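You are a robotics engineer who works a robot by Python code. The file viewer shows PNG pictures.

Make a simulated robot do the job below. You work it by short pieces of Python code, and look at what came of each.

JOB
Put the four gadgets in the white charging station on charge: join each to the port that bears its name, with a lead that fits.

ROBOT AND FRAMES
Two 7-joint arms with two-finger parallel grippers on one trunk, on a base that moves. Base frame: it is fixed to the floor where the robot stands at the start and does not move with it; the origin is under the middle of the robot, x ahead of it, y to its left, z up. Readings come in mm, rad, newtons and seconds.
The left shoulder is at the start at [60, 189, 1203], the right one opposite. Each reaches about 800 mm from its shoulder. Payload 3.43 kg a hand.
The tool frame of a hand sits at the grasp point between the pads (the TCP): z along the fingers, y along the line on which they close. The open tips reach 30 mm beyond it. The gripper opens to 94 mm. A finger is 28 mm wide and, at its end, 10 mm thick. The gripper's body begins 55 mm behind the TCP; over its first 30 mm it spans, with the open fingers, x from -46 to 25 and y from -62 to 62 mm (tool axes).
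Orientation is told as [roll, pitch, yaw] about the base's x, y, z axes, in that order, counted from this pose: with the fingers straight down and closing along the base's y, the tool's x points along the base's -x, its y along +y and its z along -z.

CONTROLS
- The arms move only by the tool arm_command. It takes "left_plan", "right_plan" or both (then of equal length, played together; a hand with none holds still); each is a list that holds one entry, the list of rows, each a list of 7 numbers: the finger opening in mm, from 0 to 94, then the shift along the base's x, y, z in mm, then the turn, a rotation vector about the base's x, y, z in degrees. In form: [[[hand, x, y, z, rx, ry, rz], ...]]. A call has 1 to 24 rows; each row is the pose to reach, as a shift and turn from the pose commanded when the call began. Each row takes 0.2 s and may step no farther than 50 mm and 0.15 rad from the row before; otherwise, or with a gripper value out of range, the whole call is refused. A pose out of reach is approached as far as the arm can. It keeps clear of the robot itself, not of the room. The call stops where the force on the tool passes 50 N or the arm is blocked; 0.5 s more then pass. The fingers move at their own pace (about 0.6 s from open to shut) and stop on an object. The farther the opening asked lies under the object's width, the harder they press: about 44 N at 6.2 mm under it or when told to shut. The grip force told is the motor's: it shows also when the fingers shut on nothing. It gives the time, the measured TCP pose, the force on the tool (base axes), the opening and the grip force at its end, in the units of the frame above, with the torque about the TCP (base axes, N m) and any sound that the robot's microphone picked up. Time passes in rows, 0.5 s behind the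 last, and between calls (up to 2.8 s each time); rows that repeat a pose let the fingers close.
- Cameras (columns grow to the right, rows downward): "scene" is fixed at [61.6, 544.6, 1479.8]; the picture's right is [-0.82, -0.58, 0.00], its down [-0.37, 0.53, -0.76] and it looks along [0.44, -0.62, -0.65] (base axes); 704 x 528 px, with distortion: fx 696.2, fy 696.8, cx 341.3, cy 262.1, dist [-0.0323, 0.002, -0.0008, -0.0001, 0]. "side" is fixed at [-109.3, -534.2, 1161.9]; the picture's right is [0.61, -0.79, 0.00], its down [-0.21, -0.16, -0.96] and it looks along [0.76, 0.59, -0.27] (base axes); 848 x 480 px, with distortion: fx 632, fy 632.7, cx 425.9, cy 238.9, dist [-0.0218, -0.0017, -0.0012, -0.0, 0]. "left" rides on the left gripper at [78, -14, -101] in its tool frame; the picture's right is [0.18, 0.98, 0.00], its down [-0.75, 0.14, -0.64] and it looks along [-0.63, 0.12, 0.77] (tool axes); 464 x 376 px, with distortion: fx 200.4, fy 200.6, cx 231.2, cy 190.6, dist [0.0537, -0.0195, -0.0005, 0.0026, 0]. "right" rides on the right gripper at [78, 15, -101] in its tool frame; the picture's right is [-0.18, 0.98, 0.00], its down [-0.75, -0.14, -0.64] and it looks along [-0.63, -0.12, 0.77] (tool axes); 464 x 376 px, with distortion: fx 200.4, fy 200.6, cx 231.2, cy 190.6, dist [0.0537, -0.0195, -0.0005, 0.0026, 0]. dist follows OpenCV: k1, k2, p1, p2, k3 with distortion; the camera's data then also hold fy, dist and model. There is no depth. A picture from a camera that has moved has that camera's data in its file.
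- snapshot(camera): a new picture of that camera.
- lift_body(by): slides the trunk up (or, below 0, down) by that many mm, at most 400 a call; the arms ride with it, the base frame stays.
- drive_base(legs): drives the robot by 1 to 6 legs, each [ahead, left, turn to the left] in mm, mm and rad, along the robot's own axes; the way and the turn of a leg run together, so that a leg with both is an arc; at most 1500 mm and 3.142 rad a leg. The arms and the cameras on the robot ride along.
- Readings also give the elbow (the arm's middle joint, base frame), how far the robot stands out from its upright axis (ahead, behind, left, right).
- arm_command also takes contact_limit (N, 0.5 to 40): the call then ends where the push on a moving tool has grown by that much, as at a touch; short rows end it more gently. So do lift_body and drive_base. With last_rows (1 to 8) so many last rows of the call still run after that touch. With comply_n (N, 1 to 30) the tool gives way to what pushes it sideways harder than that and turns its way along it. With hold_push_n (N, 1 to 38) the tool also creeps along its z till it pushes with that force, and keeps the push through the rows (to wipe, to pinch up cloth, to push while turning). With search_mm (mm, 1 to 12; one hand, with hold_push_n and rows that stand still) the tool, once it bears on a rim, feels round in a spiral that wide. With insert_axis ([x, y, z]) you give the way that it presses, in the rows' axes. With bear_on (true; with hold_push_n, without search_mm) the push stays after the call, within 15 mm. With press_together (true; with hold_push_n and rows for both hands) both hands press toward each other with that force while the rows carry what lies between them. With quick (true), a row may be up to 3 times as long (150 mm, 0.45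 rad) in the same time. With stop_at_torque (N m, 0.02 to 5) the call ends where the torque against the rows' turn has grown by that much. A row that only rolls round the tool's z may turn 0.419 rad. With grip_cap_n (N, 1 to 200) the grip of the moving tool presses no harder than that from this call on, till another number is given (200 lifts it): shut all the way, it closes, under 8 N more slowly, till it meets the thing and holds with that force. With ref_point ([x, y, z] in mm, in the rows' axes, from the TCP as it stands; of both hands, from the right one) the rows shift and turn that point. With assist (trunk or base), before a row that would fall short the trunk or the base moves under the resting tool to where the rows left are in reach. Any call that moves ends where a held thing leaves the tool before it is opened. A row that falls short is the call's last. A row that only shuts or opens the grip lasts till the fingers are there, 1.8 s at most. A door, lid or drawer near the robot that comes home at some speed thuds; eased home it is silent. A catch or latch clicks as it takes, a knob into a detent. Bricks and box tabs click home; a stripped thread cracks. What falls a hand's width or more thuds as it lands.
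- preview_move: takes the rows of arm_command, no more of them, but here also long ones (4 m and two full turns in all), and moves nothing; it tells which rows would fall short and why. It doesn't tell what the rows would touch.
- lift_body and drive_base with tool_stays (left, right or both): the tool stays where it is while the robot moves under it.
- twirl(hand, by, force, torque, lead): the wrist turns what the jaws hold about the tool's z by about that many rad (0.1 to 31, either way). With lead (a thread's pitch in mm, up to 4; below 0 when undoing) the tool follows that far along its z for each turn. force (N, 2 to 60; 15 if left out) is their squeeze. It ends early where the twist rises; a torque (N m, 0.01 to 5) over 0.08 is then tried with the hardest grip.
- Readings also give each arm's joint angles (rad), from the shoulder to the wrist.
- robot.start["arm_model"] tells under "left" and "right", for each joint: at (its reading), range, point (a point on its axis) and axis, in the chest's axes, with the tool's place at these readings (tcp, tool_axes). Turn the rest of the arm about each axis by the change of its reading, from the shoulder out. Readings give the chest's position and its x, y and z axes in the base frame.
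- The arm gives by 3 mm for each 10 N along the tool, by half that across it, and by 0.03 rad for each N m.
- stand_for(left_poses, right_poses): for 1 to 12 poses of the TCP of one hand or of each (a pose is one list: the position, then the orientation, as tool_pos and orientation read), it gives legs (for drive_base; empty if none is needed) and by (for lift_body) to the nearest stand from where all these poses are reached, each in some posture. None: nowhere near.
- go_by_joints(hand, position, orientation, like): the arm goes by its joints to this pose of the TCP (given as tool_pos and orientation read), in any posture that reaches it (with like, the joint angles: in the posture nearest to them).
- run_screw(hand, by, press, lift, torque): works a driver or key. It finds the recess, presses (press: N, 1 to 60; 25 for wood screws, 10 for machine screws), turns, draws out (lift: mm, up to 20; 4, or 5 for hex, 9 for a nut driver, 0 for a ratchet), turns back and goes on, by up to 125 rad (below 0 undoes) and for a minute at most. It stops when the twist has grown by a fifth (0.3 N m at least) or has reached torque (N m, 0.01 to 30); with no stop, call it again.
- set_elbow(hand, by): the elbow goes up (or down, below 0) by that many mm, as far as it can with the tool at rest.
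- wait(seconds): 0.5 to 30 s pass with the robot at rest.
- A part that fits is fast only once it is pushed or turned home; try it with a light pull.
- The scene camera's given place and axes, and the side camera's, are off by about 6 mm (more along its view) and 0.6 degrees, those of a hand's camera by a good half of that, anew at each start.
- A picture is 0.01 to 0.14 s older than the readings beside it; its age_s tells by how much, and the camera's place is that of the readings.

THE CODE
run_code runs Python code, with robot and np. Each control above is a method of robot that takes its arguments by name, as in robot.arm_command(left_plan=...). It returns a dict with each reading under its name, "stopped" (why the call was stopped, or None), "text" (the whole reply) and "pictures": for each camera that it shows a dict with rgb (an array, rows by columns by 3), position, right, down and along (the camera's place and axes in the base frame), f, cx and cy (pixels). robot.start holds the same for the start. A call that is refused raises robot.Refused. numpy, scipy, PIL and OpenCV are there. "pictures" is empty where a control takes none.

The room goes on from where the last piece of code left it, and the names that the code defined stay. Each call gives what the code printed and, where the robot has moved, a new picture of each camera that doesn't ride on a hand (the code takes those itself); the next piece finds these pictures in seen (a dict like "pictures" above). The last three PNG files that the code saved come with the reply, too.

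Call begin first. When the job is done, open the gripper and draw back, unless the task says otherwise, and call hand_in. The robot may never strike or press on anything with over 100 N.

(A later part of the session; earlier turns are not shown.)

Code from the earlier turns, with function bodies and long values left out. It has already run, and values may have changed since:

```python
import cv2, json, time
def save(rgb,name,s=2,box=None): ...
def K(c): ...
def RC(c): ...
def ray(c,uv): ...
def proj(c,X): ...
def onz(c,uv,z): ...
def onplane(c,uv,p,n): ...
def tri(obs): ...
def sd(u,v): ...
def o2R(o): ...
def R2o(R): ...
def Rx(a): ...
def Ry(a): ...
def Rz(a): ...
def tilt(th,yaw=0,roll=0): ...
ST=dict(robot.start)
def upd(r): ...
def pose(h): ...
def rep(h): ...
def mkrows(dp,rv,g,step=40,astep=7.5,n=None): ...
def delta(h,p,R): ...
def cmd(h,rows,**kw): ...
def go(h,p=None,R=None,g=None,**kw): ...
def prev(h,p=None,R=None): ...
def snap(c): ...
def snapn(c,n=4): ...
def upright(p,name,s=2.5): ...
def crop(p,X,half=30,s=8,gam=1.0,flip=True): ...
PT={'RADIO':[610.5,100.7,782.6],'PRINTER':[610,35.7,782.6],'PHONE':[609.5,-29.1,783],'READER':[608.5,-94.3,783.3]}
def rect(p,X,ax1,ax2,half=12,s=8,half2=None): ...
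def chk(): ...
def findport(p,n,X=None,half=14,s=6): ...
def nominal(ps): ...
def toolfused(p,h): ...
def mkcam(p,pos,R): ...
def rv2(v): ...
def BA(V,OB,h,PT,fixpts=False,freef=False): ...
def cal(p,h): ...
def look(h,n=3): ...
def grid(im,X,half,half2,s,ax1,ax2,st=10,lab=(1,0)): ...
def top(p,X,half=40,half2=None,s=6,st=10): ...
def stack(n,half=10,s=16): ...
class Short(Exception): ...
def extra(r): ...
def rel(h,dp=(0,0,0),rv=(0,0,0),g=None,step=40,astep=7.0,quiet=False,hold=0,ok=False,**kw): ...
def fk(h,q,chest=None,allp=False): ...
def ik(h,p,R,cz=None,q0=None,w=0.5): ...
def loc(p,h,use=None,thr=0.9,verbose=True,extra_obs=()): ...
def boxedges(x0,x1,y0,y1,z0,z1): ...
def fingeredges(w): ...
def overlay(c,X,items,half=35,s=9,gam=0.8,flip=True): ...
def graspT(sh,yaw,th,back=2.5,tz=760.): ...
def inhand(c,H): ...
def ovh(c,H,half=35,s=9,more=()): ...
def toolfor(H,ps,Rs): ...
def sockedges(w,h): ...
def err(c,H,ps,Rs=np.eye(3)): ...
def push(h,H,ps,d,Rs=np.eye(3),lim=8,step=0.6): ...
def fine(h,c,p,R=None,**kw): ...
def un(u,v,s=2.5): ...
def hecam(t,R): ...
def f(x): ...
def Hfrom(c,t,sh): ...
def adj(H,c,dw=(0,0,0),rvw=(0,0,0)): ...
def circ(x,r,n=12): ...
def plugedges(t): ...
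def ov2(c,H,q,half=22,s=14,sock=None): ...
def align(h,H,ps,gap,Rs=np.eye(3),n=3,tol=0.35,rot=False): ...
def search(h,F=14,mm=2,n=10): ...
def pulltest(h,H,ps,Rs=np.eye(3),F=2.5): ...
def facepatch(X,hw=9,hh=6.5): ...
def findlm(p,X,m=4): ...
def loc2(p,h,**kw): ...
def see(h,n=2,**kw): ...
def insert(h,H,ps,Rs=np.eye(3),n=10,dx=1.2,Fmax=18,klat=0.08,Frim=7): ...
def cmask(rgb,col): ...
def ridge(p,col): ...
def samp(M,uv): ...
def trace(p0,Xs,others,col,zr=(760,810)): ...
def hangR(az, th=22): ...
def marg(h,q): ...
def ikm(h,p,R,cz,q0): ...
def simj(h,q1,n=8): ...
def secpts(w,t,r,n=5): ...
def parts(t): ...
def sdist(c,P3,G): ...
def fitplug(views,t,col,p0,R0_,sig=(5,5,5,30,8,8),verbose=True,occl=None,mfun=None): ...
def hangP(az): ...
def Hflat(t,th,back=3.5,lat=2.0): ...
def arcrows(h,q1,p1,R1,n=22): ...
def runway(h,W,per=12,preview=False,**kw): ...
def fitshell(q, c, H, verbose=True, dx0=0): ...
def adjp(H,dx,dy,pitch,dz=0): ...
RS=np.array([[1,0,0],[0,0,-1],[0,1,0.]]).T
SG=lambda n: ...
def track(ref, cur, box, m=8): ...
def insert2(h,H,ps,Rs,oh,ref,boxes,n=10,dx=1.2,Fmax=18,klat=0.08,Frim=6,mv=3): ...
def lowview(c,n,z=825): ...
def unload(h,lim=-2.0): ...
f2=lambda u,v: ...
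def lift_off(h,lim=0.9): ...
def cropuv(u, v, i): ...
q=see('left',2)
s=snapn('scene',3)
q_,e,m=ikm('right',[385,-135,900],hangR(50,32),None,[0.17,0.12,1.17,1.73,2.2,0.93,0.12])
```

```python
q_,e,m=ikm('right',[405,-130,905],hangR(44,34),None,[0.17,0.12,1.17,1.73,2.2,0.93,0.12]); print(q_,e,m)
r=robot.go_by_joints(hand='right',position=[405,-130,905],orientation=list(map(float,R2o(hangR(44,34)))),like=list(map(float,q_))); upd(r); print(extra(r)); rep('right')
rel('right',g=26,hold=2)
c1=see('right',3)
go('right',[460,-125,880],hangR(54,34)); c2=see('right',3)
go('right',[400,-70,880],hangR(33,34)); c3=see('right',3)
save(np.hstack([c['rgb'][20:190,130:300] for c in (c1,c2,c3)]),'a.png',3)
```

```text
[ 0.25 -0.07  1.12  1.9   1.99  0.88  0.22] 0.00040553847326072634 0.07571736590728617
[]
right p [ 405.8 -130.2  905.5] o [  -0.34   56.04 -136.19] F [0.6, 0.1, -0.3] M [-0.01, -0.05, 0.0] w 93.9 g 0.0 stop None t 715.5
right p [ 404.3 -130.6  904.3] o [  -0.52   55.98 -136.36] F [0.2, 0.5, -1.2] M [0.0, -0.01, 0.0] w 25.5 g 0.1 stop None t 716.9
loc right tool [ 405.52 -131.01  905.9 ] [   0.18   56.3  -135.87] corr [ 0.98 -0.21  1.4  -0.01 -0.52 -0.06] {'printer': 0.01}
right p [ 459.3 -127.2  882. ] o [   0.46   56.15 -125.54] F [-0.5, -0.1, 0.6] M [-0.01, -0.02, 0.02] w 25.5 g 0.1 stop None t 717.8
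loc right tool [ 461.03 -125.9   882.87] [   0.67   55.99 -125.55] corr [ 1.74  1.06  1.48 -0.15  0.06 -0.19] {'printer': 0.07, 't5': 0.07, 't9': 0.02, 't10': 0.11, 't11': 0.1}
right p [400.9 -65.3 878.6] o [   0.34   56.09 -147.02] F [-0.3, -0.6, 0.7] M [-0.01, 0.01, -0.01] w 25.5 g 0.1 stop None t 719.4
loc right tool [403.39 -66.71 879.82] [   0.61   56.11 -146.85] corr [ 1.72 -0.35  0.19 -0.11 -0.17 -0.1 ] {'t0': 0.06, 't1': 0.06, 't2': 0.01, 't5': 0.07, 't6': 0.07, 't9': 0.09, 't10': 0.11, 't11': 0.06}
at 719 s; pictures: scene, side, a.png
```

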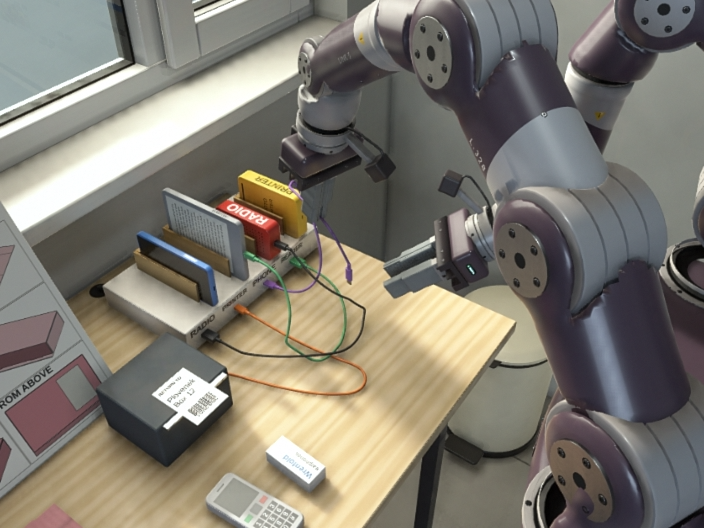

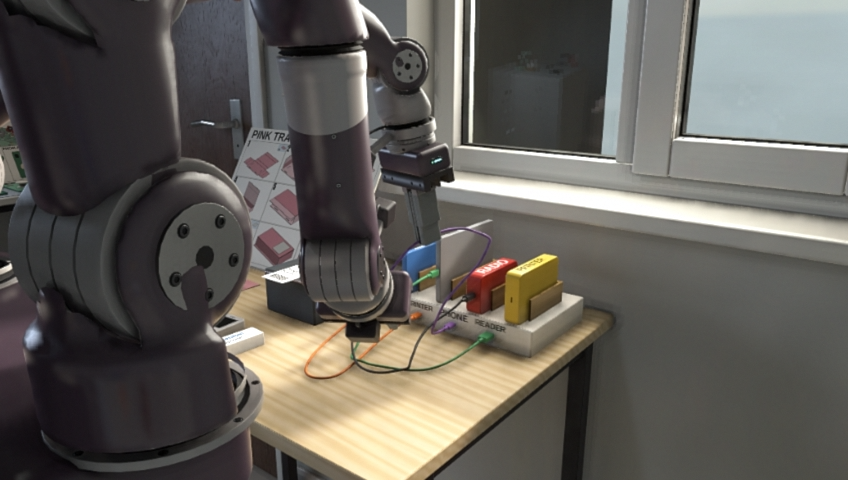

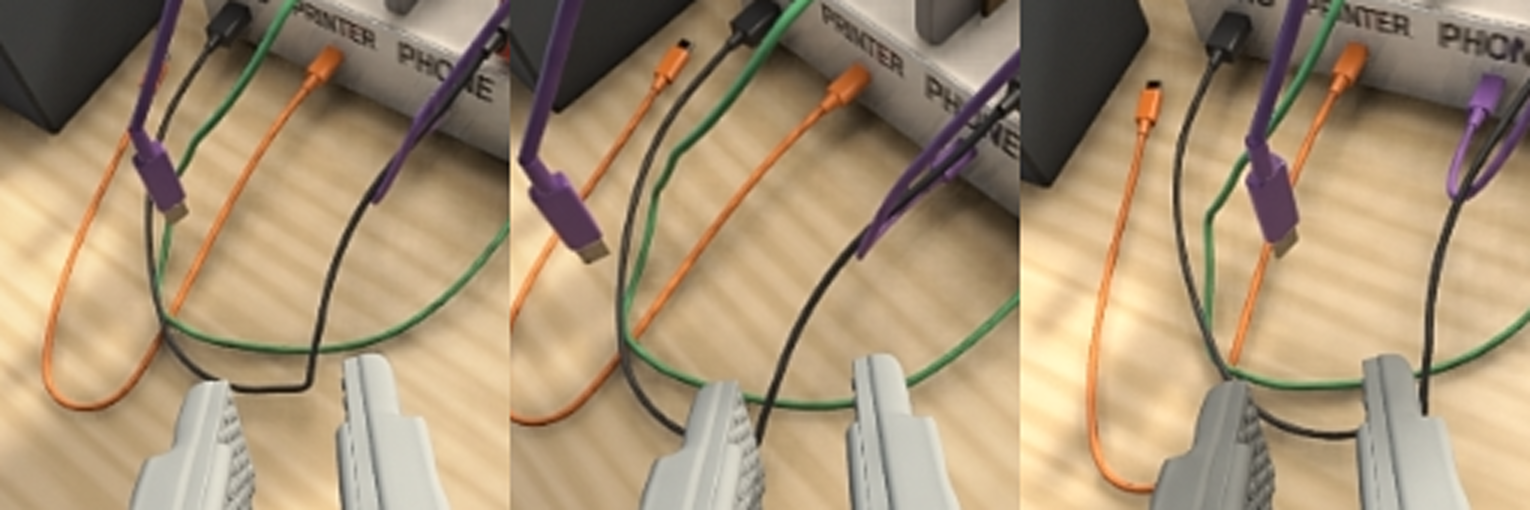

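```python
def cuv(u,v,i): return np.array([(u-510*i+0.5)/3-0.5+130,(v+0.5)/3-0.5+20])
X,e=tri([(c1,cuv(160,178,0)),(c2,cuv(565,213,1)),(c3,cuv(1272,205,2))]); print(X,e)
for a0 in (-30,0,30):
    pp,PR,cost=fitplug([c1,c2,c3],'C','purple',X-[0,0,9],hangP(a0))
```

```text
[465.61 -20.94 876.4 ] [[0.0, -0.6], [0.3, 1.4], [-0.5, -0.6]]
fit p [466.53 -20.48 867.44] axis [-0. -0. -1.] wide az -8.692310357707875 wide [ 0.99 -0.15 -0.  ] cost 36.9 grow -0.44 [ 0.56 -1.02  0.04  0.35 -0.65  0.09]
fit p [466.53 -20.48 867.44] axis [-0. -0. -1.] wide az -8.582832448311219 wide [ 0.99 -0.15 -0.  ] cost 36.7 grow -0.44 [ 0.56 -1.02  0.04  0.35 -0.65  0.09]
fit p [466.53 -20.51 867.46] axis [-0. -0. -1.] wide az -8.42141686072536 wide [ 0.99 -0.15 -0.  ] cost 37.3 grow -0.44 [ 0.56 -1.02  0.04  0.35 -0.63  0.09]
at 719 s; pictures: none, as the robot has not moved
```

```python
robot.wait(seconds=12)
c3=see('right',3)
go('right',[460,-125,880],hangR(54,34)); c2=see('right',3)
go('right',[415,-110,895],hangR(44,34)); c1=see('right',3)
pp,PR,cost=fitplug([c1,c2,c3],'C','purple',pp,hangP(0))
save(np.hstack([c['rgb'][20:190,130:300] for c in (c1,c2,c3)]),'a.png',3)
```

```text
loc right tool [403.57 -66.67 879.87] [   0.55   56.15 -146.81] corr [ 1.92 -0.34  0.19 -0.08 -0.17 -0.05] {'t0': 0.05, 't1': 0.07, 't2': 0.02, 't5': 0.08, 't6': 0.04, 't9': 0.07, 't10': 0.11, 't11': 0.05}
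right p [ 460.7 -128.5  881.1] o [  -0.69   55.63 -126.57] F [-1.3, -0.5, 0.4] M [-0.03, 0.02, 0.02] w 25.5 g 0.0 stop None t 732.8
loc right tool [ 462.33 -128.68  882.74] [  -0.45   55.64 -126.48] corr [ 1.04 -0.07  1.43 -0.08 -0.12 -0.06] {'printer': 0.03, 't9': 0.09, 't10': 0.09, 't11': 0.06}
right p [ 415.  -108.7  893.3] o [   0.34   56.09 -135.96] F [-0.5, 0.6, 0.4] M [-0.05, -0.01, -0.04] w 25.5 g 0.2 stop None t 733.7
loc right tool [ 416.83 -108.65  895.36] [   0.53   56.13 -135.79] corr [ 1.56  0.65  1.32 -0.05 -0.09 -0.11] {'printer': 0.07, 't2': 0.05, 't4': 0.15, 't9': 0.06, 't10': 0.11, 't11': 0.09}
fit p [466.44 -21.49 868.15] axis [ 0.02  0.   -1.  ] wide az -9.13030506084307 wide [ 0.99 -0.16  0.02] cost 35.9 grow -0.47 [ 0.02  0.57  0.09 -0.21 -0.11 -0.03]
at 734 s; pictures: scene, side, a.png
```

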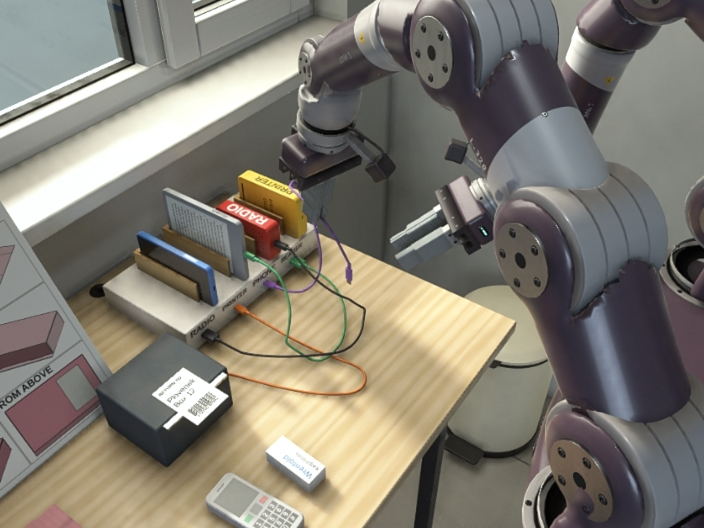

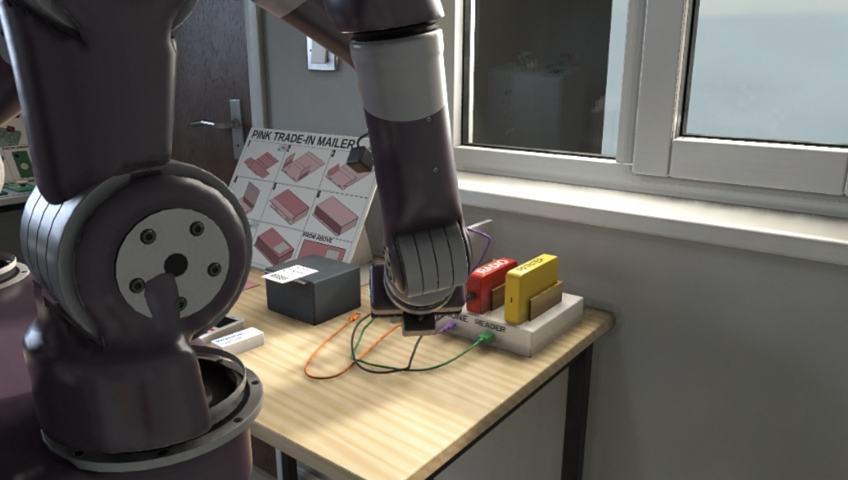

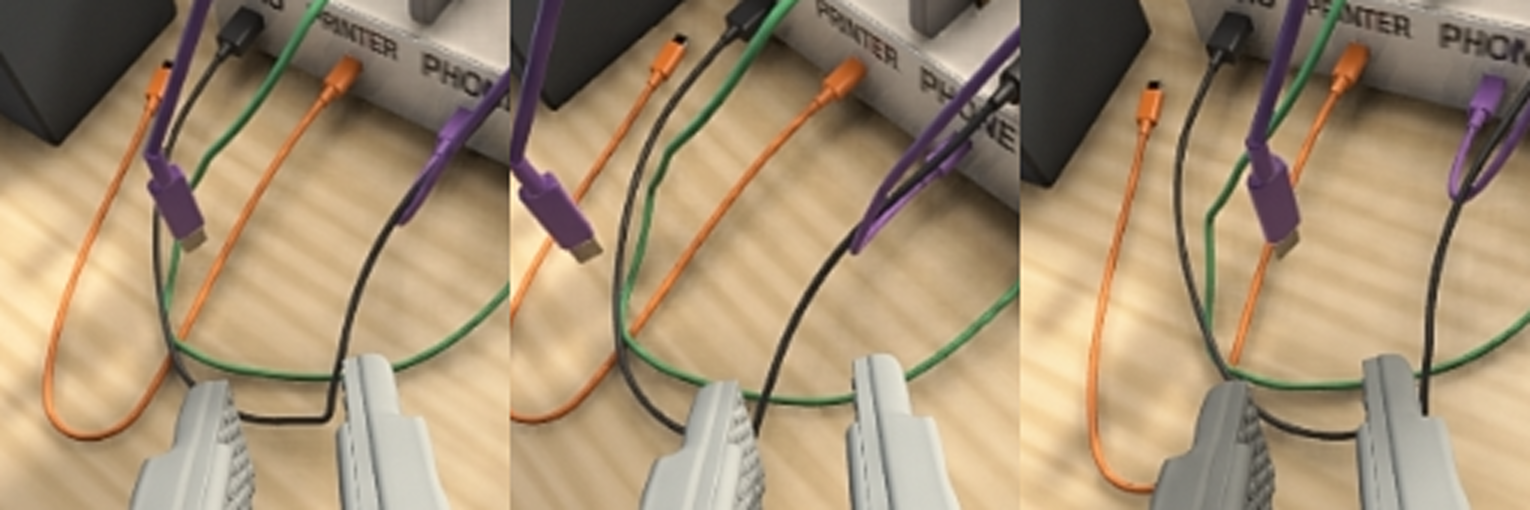

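```python
go('right',[395,-125,895],hangR(44,34))
Rl=rv2(15*(Rz(10)@[1,0,0]))@tilt(12,10); print(Rl[:,2])
print(ikm('left',[545,-10,962],Rl,None,ST['left_joint angles']))
go('left',[545,-10,962],Rl,step=8,contact_limit=2.5)
robot.wait(seconds=3)
c1=see('right',3)
go('right',[460,-130,880],hangR(54,34)); c2=see('right',3)
go('right',[400,-80,880],hangR(35,34)); c3=see('right',3)
save(np.hstack([c['rgb'][20:190,130:300] for c in (c1,c2,c3)]),'a.png',3)
```

```text
right p [ 394.5 -124.9  894.9] o [   0.11   56.21 -135.45] F [0.4, 0.0, 0.5] M [-0.02, 0.04, 0.04] w 25.5 g 0.0 stop None t 734.7
[ 0.16  0.29 -0.94]
(array([-0.51,  0.89, -0.21,  1.48, -0.4 ,  0.96,  0.87]), np.float64(24.770904844129063), np.float64(1.1102230246251565e-16))
left p [537.7 -22.  960.4] o [  8.94 -11.    -1.95] F [-0.3, 0.1, 0.2] M [-0.02, -0.01, -0.01] w 1.9 g 43.7 stop None t 736.3
  >> ['left hand out of reach, approached as far as the arm can: row 4 (row 4: joint 6 at its end (1 is at the shoulder); short by 7.0 mm and 0.105 rad)']
Traceback (most recent call last):
  File "code141", line 5, in <module>
    go('left',[545,-10,962],Rl,step=8,contact_limit=2.5)
    ~~^^^^^^^^^^^^^^^^^^^^^^^^^^^^^^^^^^^^^^^^^^^^^^^^^^
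  File "code3", line 42, in go
    dp,rv=delta(h,p,R); return rel(h,dp,rv,g,**kw)
                               ~~~^^^^^^^^^^^^^^^^
  File "code19", line 17, in rel
    if bad and not ok: raise Short(str(r['stopped'])+str(ex))
                       ^^^^^^^^^^^^^^^^^^^^^^^^^^^^^^^^^^^^^^
Short: None['left hand out of reach, approached as far as the arm can: row 4 (row 4: joint 6 at its end (1 is at the shoulder); short by 7.0 mm and 0.105 rad)']
at 736 s; pictures: scene, side
```

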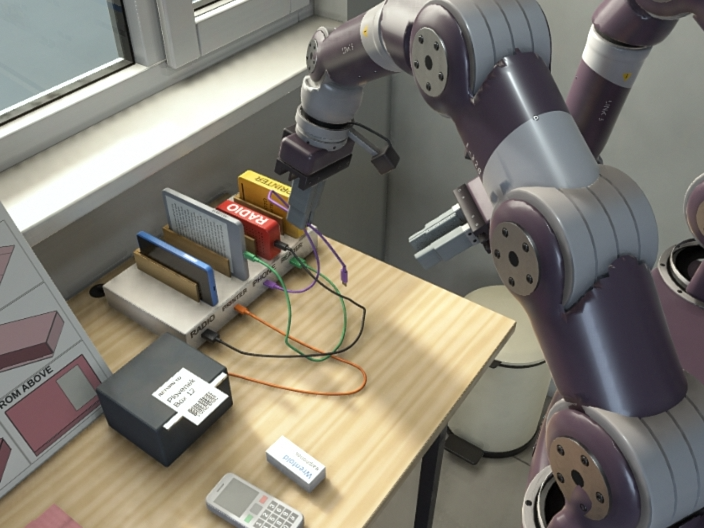

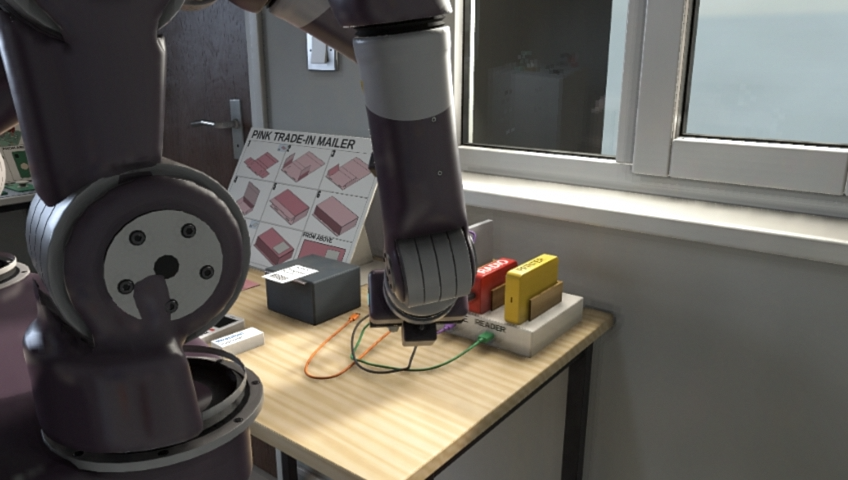

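```python
def views3(P,azs=(44,54,35),th=34):
    V=[]
    for az,dd,lat,dz in ((azs[0],115,0,28),(azs[1],95,-45,15),(azs[2],85,15,12)):
        p=np.array(P)+Rz(az)@[-dd,lat,dz]
        go('right',p,hangR(az,th),quiet=True); V.append(see('right',3,verbose=False))
    return V
def findplug(V,col,P,a0s=(-40,20,80),rad=25):
    # coarse grid search for the body centre, then the silhouette fit
    Ms=[cv2.GaussianBlur(cmask(c['rgb'],col),(0,0),1.5) for c in V]
    G=np.array(P)+[0,0,9]+np.mgrid[-rad:rad+1:1.5,-rad:rad+1:1.5,-rad:rad+1:1.5].reshape(3,-1).T
    sc=0
    for M,c in zip(Ms,V):
        for dz in (-6,0,6): sc=sc+samp(M,proj(c,G+[0,0,dz]))
    X=G[sc.argmax()]; print('centre',X,sc.max())
    fs=[fitplug(V,'C',col,X-[0,0,9],hangP(a),verbose=False) for a in a0s]
    p,R,cost=min(fs,key=lambda t:t[2]); p,R,cost=fitplug(V,'C',col,p,hangP(np.degrees(np.arctan2(R[1,1],R[0,1]))))
    save(np.hstack([overlay(c,p+[0,0,8],[(plugedges('C'),p,R,(255,0,0))],22,9,flip=False) for c in V]),'a.png',1)
    return p,R
robot.wait(seconds=2)
V=views3([472,-22,868]); pp,PR=findplug(V,'purple',[472,-22,868])
```

```text
centre [469.5 -17.  879. ] 8.993295
fit p [470.35 -15.47 867.47] axis [ 0.01  0.01 -1.  ] wide az -10.33438611980318 wide [ 0.98 -0.18  0.01] cost 33.1 grow -0.45 [-0.23  0.22  0.23 -0.31  0.03  0.08]
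at 742 s; pictures: scene, side, a.png
```

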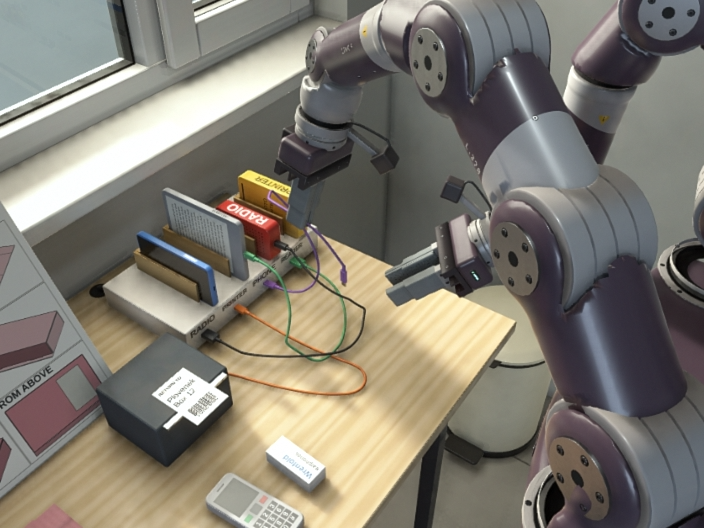

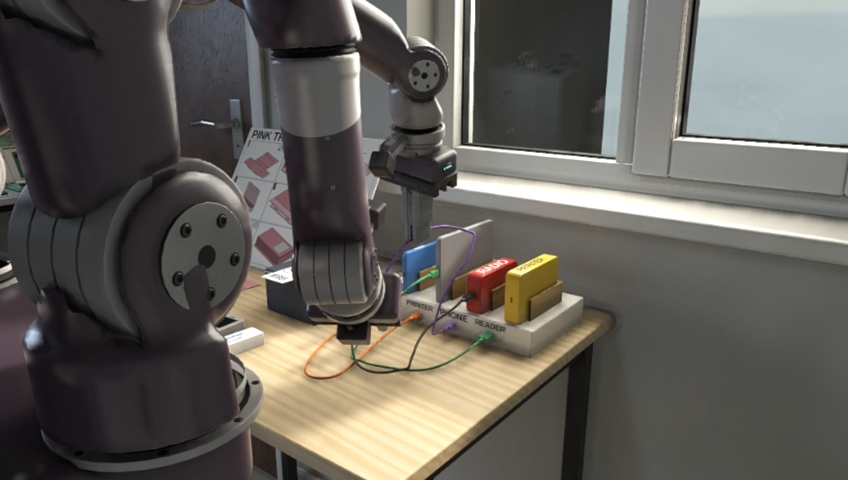

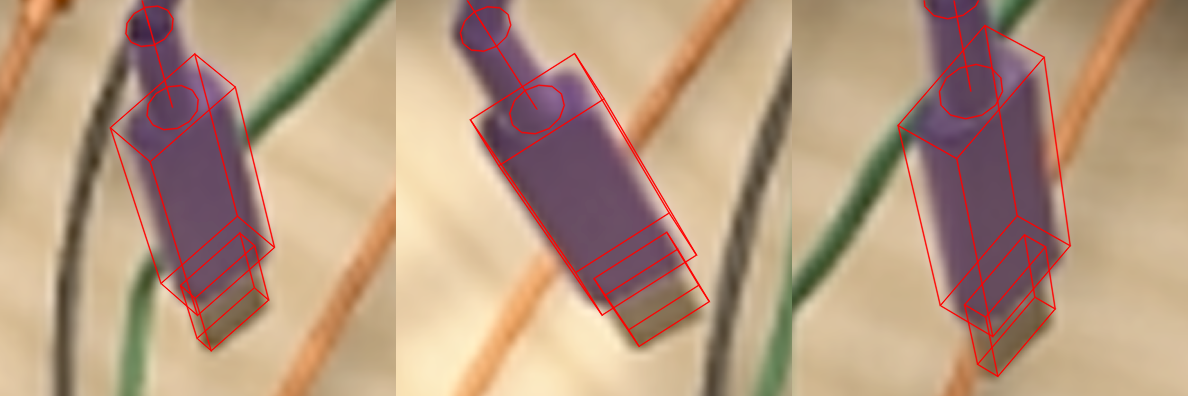

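```python
go('right',[395,-125,895],hangR(44,34),quiet=True)
print(ikm('left',[532,-62,958],tilt(12,-46),None,ST['left_joint angles']))
go('left',[532,-62,958],tilt(12,-46),step=8,contact_limit=2.5)
robot.wait(seconds=3)
V=views3([482,-10,862]); pp,PR=findplug(V,'purple',[482,-10,862])
H=Hflat('C',32,5.5,2.0); H['p']=H['p']+[0,-1.0,0]
for az in (30,35,40,50,60,70):
    gp,gR=toolfor(H,pp,hangP(az)); print(az,ikm('right',gp,gR,None,ST['right_joint angles']))
ip,iR=toolfor(H,PT['phone'],RS); print(ip,ikm('right',ip,iR,None,[-0.3,0.3,0.8,1.3,-0.4,0.4,0.7]))
```

```text
(array([-0.46,  0.76,  0.01,  1.35,  0.1 ,  0.83, -0.4 ]), np.float64(6.69693646801724e-05), np.float64(0.12692708073920822))
left p [532.7 -61.5 958.9] o [ -0.06 -12.38 -45.78] F [0.7, -0.4, 0.4] M [0.0, -0.04, -0.03] w 2.0 g 43.7 stop None t 744.7
centre [484.  -14.  874.5] 8.991179
fit p [484.49 -13.37 864.1 ] axis [ 0.02 -0.   -1.  ] wide az -10.94862534698696 wide [ 0.98 -0.19  0.02] cost 34.9 grow -0.48 [ 0.37  0.02  0.08 -0.23 -0.36  0.32]
30 (array([-0.3 , -0.03,  1.19,  1.66,  2.85,  0.71,  0.11]), np.float64(0.0003433571767647583), np.float64(0.010283957331139515))
35 (array([-0.25, -0.02,  1.19,  1.64,  2.66,  0.71,  0.18]), np.float64(0.0003813386372402751), np.float64(0.2016942140099265))
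40 (array([-0.19,  0.01,  1.18,  1.62,  2.47,  0.73,  0.25]), np.float64(0.0004378853822825903), np.float64(0.23353568960473303))
50 (array([-0.1 ,  0.06,  1.15,  1.55,  2.13,  0.77,  0.38]), np.float64(0.000604552117275811), np.float64(0.19074006455735137))
60 (array([-0.04,  0.14,  1.11,  1.46,  1.82,  0.84,  0.5 ]), np.float64(0.0008373611403382898), np.float64(0.12397357594487779))
70 (array([0.  , 0.24, 1.05, 1.36, 1.57, 0.92, 0.6 ]), np.float64(0.0011307113623816307), np.float64(0.035631302087271166))
[593.37  76.95 854.86] (array([-0.56,  0.76,  0.6 ,  0.91, -0.66,  0.48,  1.1 ]), np.float64(0.001328389086308757), np.float64(0.48434398915276416))
at 751 s; pictures: scene, side, a.png
```

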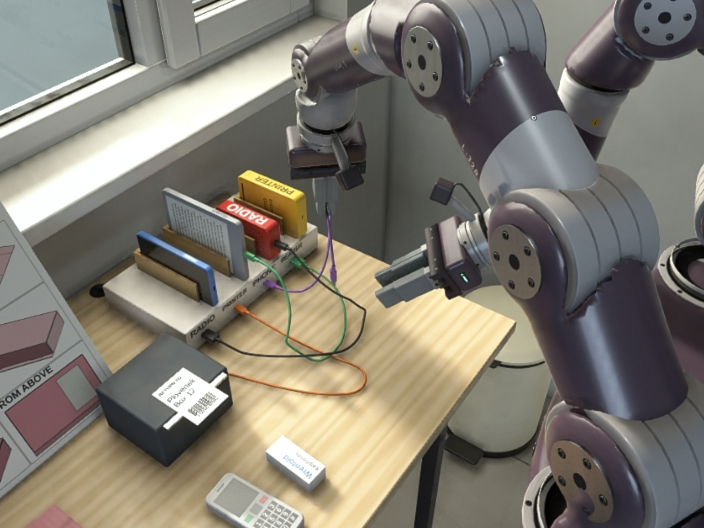

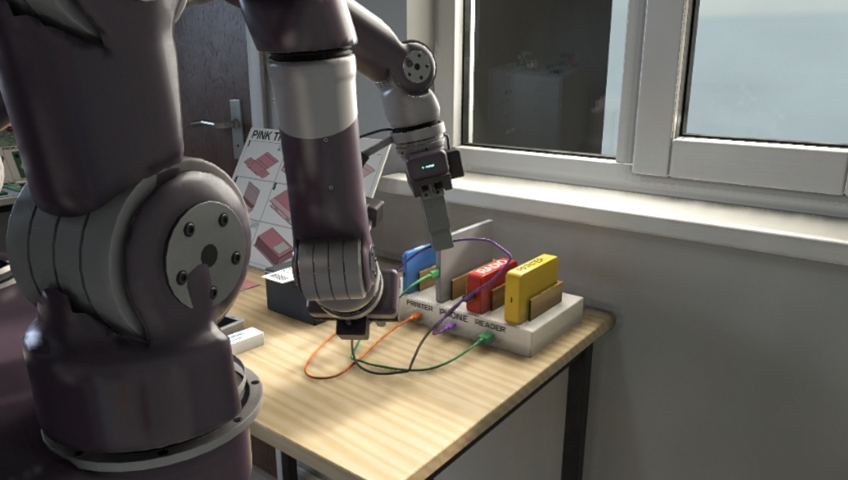

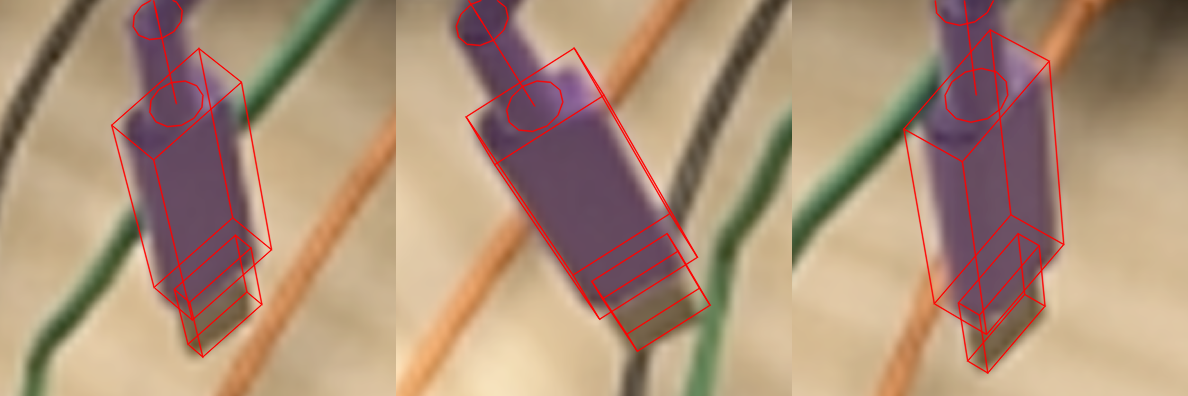

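```python
az=36; gp,gR=toolfor(H,pp,hangP(az)); dv=Rz(az)@[1,0,0]; lv=Rz(az)@[0,1,0]
go('right',gp-dv*60,gR,g=22,quiet=True)
go('right',gp-dv*28,gR,step=15,contact_limit=3)
c4=see('right',2)
rel('right',gp-dv*3-c4['tool'][0],step=8,contact_limit=3)
c5=see('right',2)
ims=[overlay(c5,pp+[0,0,8],[],25,9,flip=False)]
rel('right',lv*9,step=2,quiet=True)
ims.append(overlay(see('right',2,verbose=False),pp+[0,0,8],[],25,9,flip=False))
rel('right',lv*3+dv*4,step=1,quiet=True)
ims.append(overlay(see('right',2,verbose=False),pp+[0,0,8],[],25,9,flip=False))
save(np.hstack(ims),'a.png',1)
```

```text
right p [453.1 -40.2 893.5] o [  -0.11   57.81 -144.16] F [0.6, -0.2, -0.2] M [-0.01, -0.03, -0.02] w 21.7 g 0.1 stop None t 753.7
loc right tool [454.2  -40.52 895.86] [   0.06   57.75 -144.2 ] corr [ 0.86  0.18  1.88 -0.06 -0.03 -0.17] {'printer': 0.09, 'phone': 0.0, 't0': 0.04, 't2': 0.04, 't8': 0.02, 't10': 0.23}
right p [468.  -26.5 896.8] o [   0.     57.81 -144.16] F [-0.2, -0.3, -1.0] M [-0.02, -0.03, 0.01] w 21.7 g 0.1 stop None t 755.1
loc right tool [469.32 -25.83 897.51] [   0.07   57.8  -144.18] corr [ 1.71  0.54  0.9  -0.08 -0.02 -0.11] {'printer': 0.16, 'phone': 0.05, 't0': 0.08, 't2': 0.05, 't8': 0.02, 't10': 0.17, 't11': 0.12}
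at 758 s; pictures: scene, side, a.png
```

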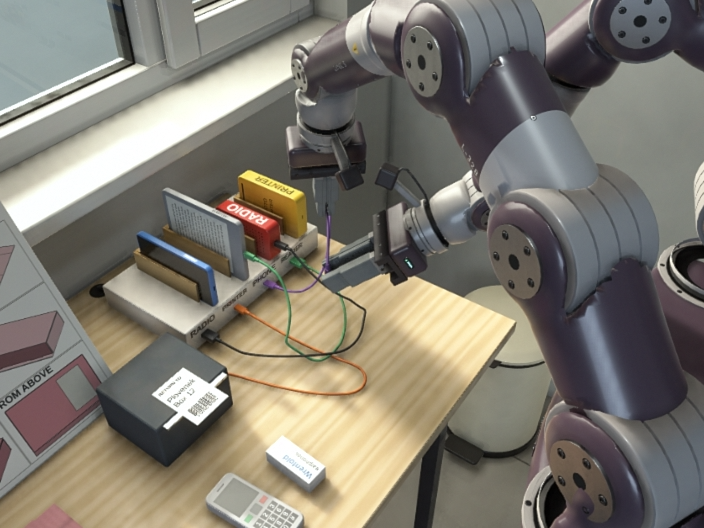

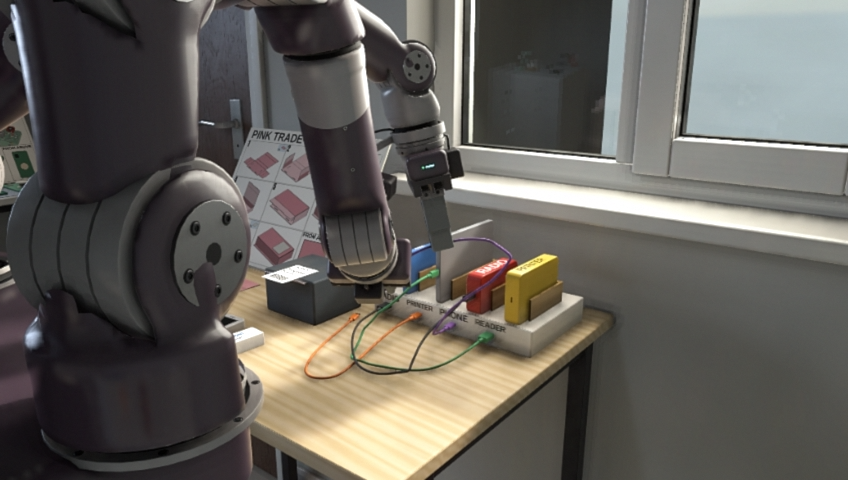

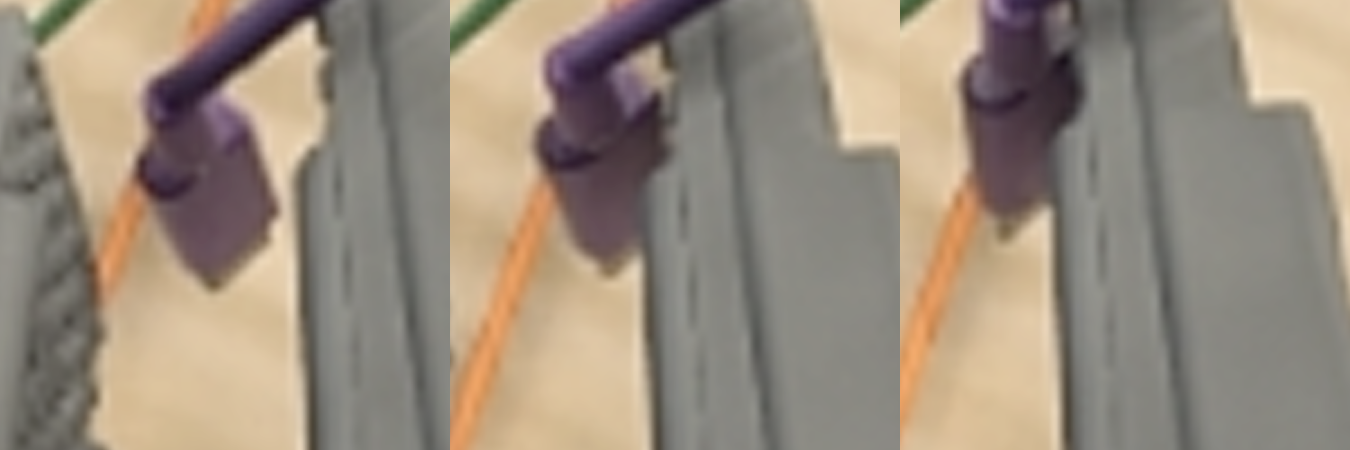

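```python
c5=see('right',2,verbose=False)
rel('right',gp-c5['tool'][0],step=2,hold=3)
c5=see('right',2); print(gp-c5['tool'][0])
ims=[overlay(c5,pp+[0,0,8],[],25,9,flip=False)]
for g in (13,9):
    rel('right',g=g,hold=2)
    ims.append(overlay(see('right',2,verbose=False),pp+[0,0,8],[],25,9,flip=False))
save(np.hstack(ims),'a.png',1)
q=see('left',2); upright(q,'b.png',2)
```

```text
right p [470.3 -23.8 897.2] o [  -0.11   57.98 -144.21] F [0.3, 0.5, -0.6] M [0.01, 0.0, 0.01] w 21.7 g 0.1 stop None t 760.3
loc right tool [472.38 -23.46 897.96] [   0.03   57.73 -144.22] corr [ 1.88  0.14  1.36 -0.15  0.14 -0.14] {'printer': 0.21, 't0': 0.04, 't2': 0.06, 't8': 0.03, 't10': 0.22, 't11': 0.15}
[-0.26 -0.13 -0.59]
right p [469.3 -23.8 895.9] o [  -0.23   58.21 -144.39] F [-0.5, -0.3, -0.1] M [-0.01, -0.03, -0.02] w 12.6 g 0.1 stop None t 761.3
right p [469.4 -23.4 896.2] o [   0.52   58.38 -143.64] F [-0.9, -0.5, -0.3] M [0.01, 0.01, 0.0] w 9.5 g 0.4 stop None t 763.4
loc left tool [532.49 -61.29 957.68] [  0.01 -12.41 -45.75] corr [-0.45 -0.27 -0.64 -0.02 -0.08 -0.02] {'phone': 0.06, 't2': 0.04, 't4': 0.19, 't10': 0.07}
at 763 s; pictures: scene, side, a.png, b.png
```

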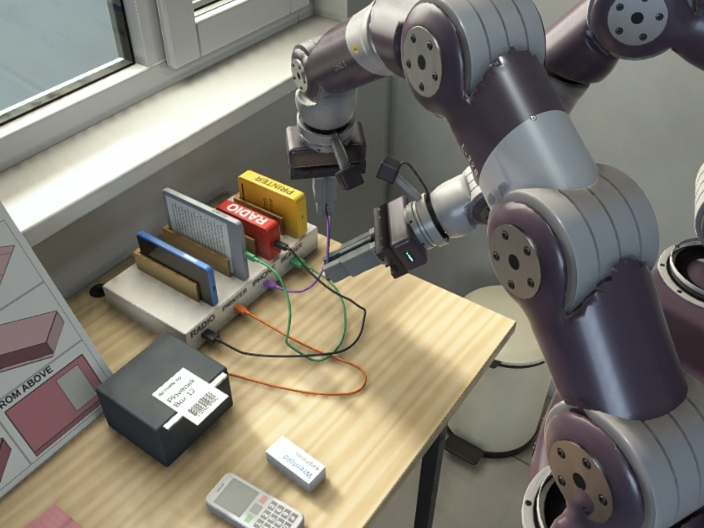

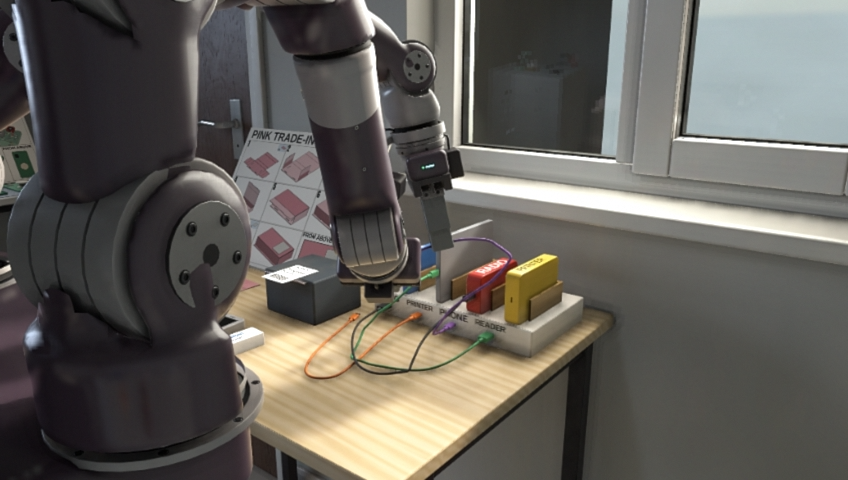

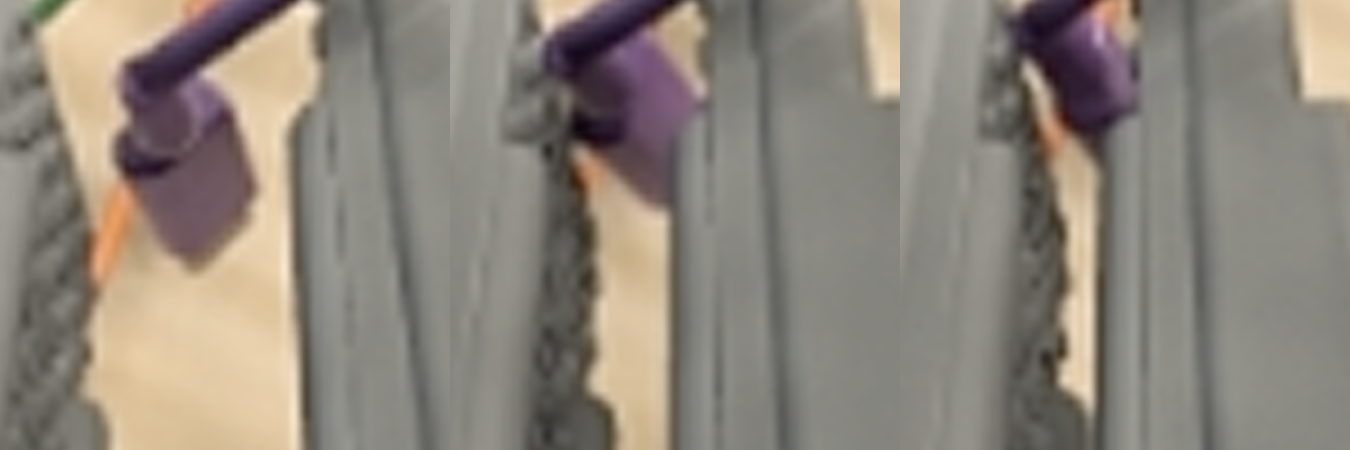

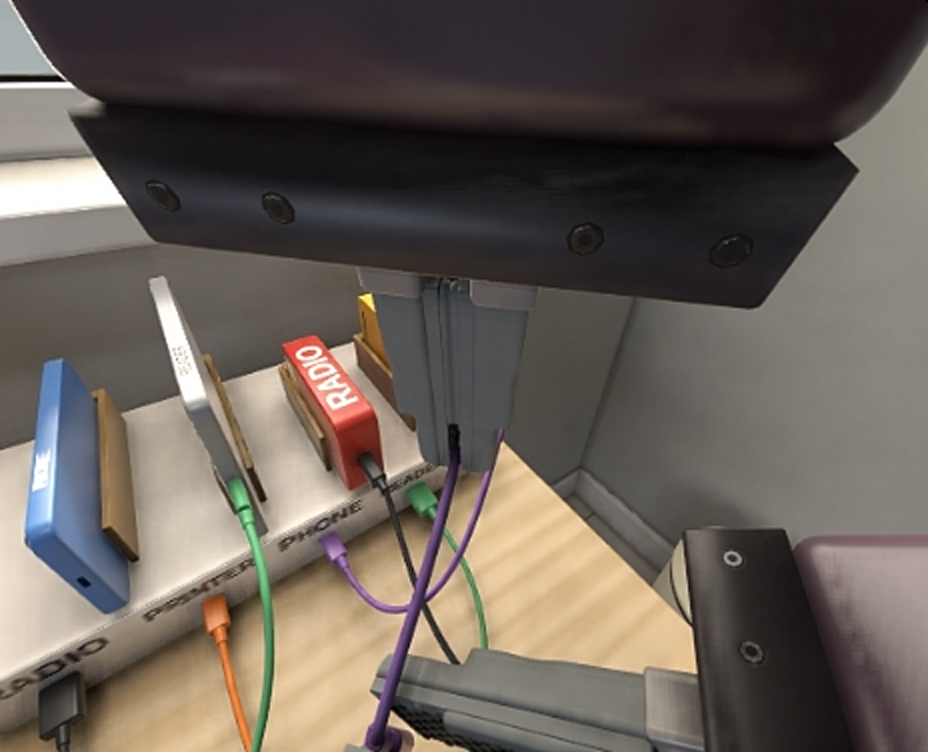

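```python
rel('right',g=24,hold=3)
rel('right',-dv*50,step=10)
robot.wait(seconds=3)
V=views3(pp); pp,PR=findplug(V,'purple',pp)
```

```text
right p [469.8 -23.9 896.4] o [   0.4    58.21 -143.81] F [0.3, 0.5, -0.2] M [0.0, -0.01, -0.01] w 23.6 g 0.1 stop None t 764.6
right p [429.7 -51.2 897. ] o [   0.4    58.33 -143.81] F [0.1, 0.3, 0.4] M [0.0, 0.05, 0.01] w 23.6 g 0.1 stop None t 766.0
centre [484.99 -12.87 875.1 ] 8.6091
fit p [485.35 -13.65 863.01] axis [ 0.03  0.03 -1.  ] wide az 44.934769686037555 wide [0.71 0.71 0.05] cost 32.2 grow -0.53 [ 0.88 -0.59 -0.11  0.05 -0.15  0.21]
at 772 s; pictures: scene, side, a.png
```

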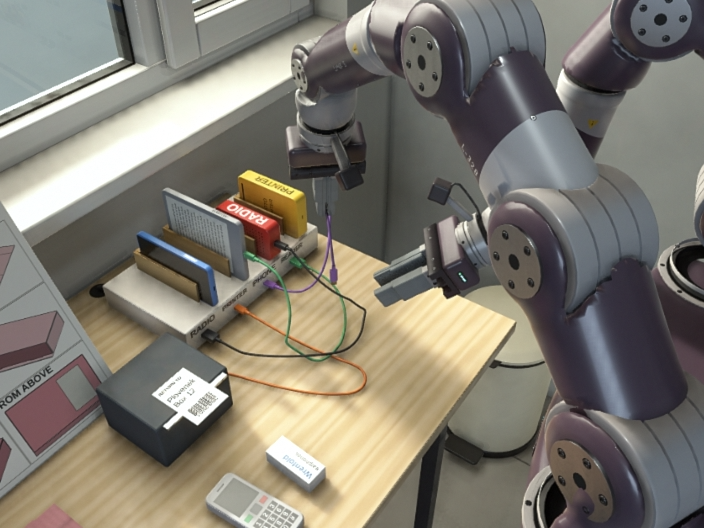

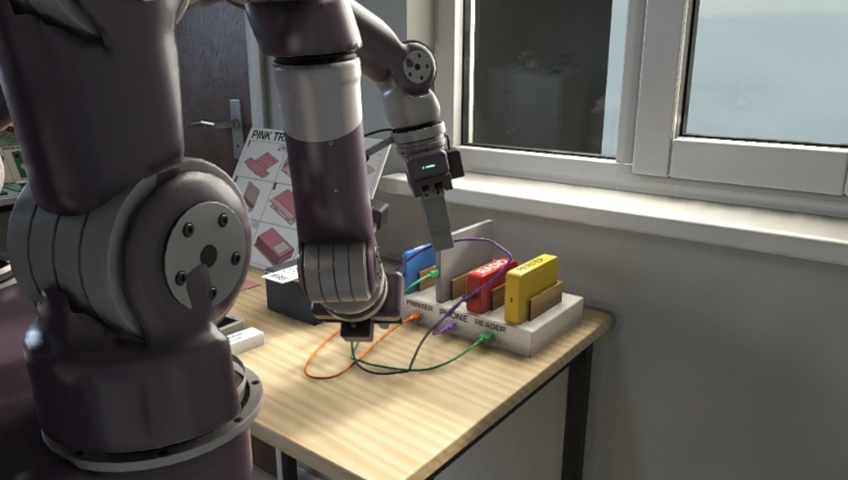

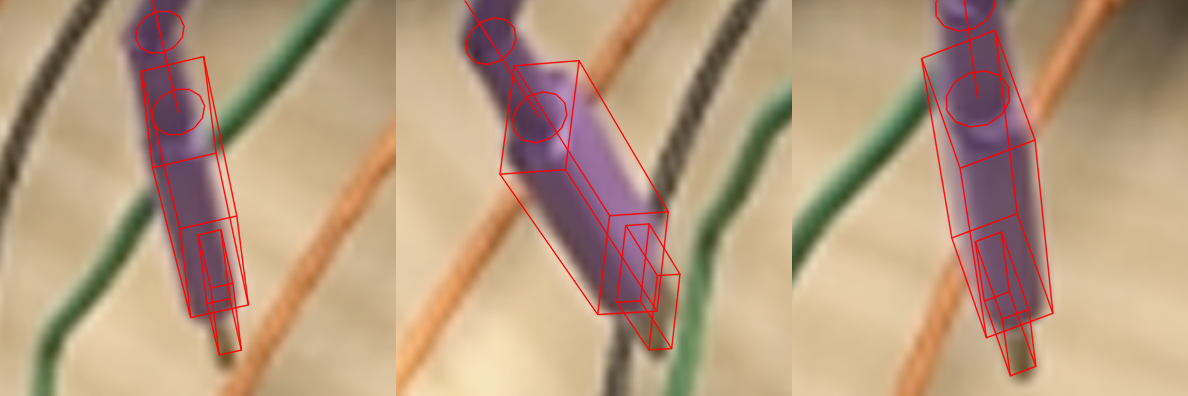

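```python
az=45; H=Hflat('C',32,5.5,2.5); H['p']=H['p']+[0,-1.0,0]
gp,gR=toolfor(H,pp,hangP(az)); dv=Rz(az)@[1,0,0]; lv=Rz(az)@[0,1,0]
go('right',gp-dv*60+lv*-35,gR,g=24,quiet=True); ca=see('right',3,verbose=False)
go('right',gp-dv*60+lv*30,gR,quiet=True); cb=see('right',3,verbose=False)
go('right',gp-dv*55,gR,quiet=True)
go('right',gp-dv*28,gR,step=15,contact_limit=3)
c4=see('right',3)
p_,R_,cost=fitplug([ca,cb,c4],'C','purple',pp,hangP(45),sig=(5,5,5,30,1,1))
save(np.hstack([overlay(c,p_+[0,0,8],[(plugedges('C'),p_,R_,(255,0,0))],22,9,flip=False) for c in (ca,cb,c4)]),'a.png',1)
```

```text
right p [456.5 -45.7 895.6] o [   0.63   57.98 -134.53] F [-0.7, 0.0, 0.0] M [0.01, -0.03, 0.03] w 23.6 g 0.1 stop None t 777.1
loc right tool [459.   -45.59 896.44] [   1.     58.13 -134.24] corr [ 2.38 -0.22  0.55 -0.04 -0.2  -0.11] {'printer': 0.01, 'phone': 0.01}
fit p [485.1  -13.43 863.43] axis [ 0.03  0.04 -1.  ] wide az 46.41414076869902 wide [0.69 0.72 0.06] cost 40.4 grow -0.75 [ 0.3  -2.79  0.11  0.02 -1.1   0.65]
at 777 s; pictures: scene, side, a.png
```

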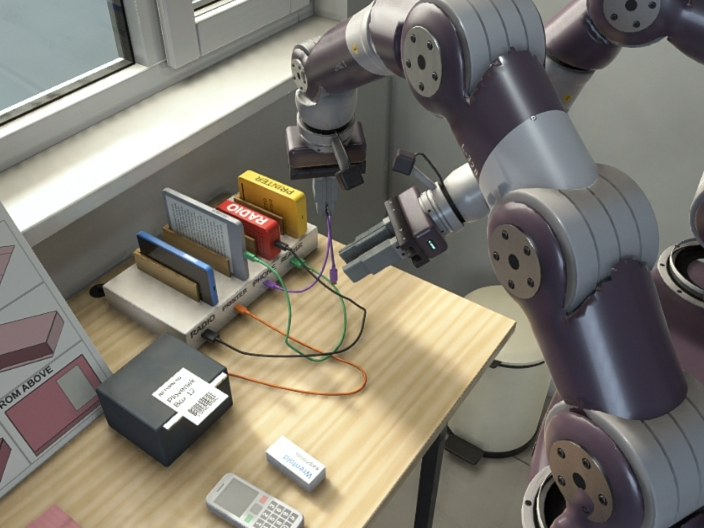

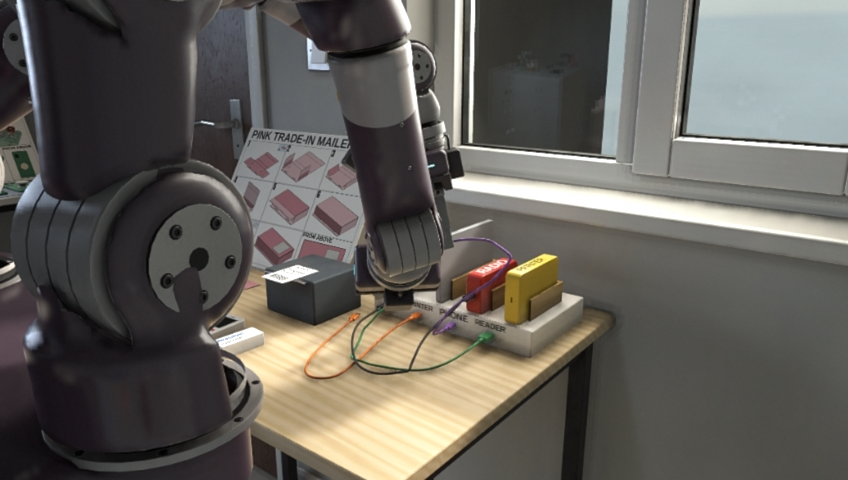

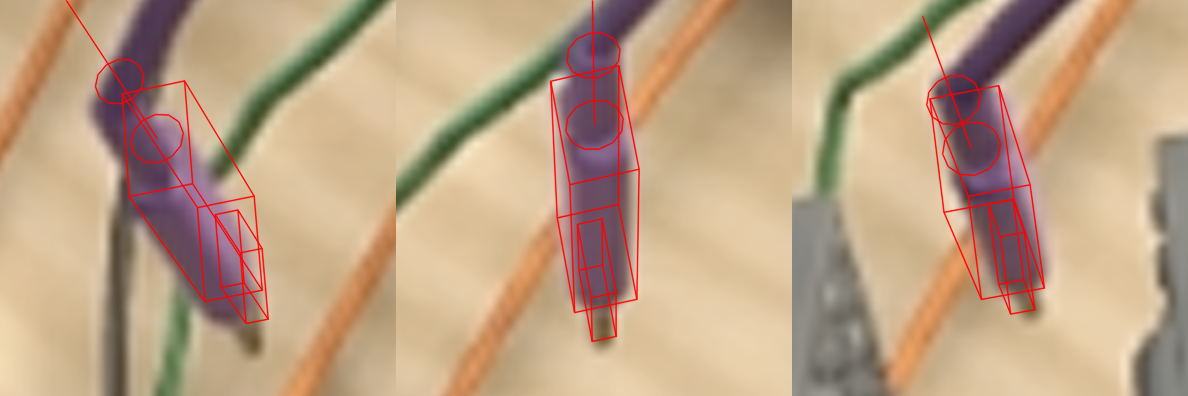

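```python
robot.wait(seconds=3)
for i in range(3):
    c4=see('right',2,verbose=(i==0))
    p_,R_,cost=fitplug([c4],'C','purple',np.array([485.0,-13.5,863.6]),hangP(45),sig=(5,5,0.05,30,0.3,0.3))
    robot.wait(seconds=0.7)
cl=see('left',2); print(proj(cl,p_+[0,0,18]))
save(np.hstack([overlay(c4,p_+[0,0,8],[(plugedges('C'),p_,R_,(255,0,0))],22,12,flip=False),overlay(cl,p_+[0,0,18],[(plugedges('C'),p_,R_,(255,0,0))],22,12)]),'a.png',1)
```

```text
loc right tool [458.72 -45.74 896.57] [   1.04   58.15 -134.23] corr [ 2.25 -0.32  0.68 -0.04 -0.22 -0.13] {'printer': 0.01, 'phone': 0.01}
fit p [485.79 -14.02 863.6 ] axis [ 0. -0. -1.] wide az 48.08788550084068 wide [0.67 0.74 0.  ] cost 10.2 grow -0.83 [-0.02  0.02]
fit p [485.8  -13.96 863.6 ] axis [ 0. -0. -1.] wide az 47.949859775012825 wide [0.67 0.74 0.  ] cost 10.2 grow -0.81 [-0.02  0.01]
fit p [485.73 -14.03 863.6 ] axis [ 0. -0. -1.] wide az 47.61632534573478 wide [0.67 0.74 0.  ] cost 9.4 grow -0.82 [-0.02  0.02]
loc left tool [532.32 -61.56 957.48] [  0.08 -12.41 -45.73] corr [-0.32  0.1  -0.08  0.03 -0.13  0.  ] {'phone': 0.05, 't2': 0.03, 't4': 0.16, 't10': 0.06}
[257.68   3.3 ]
at 782 s; pictures: scene, side, a.png
```

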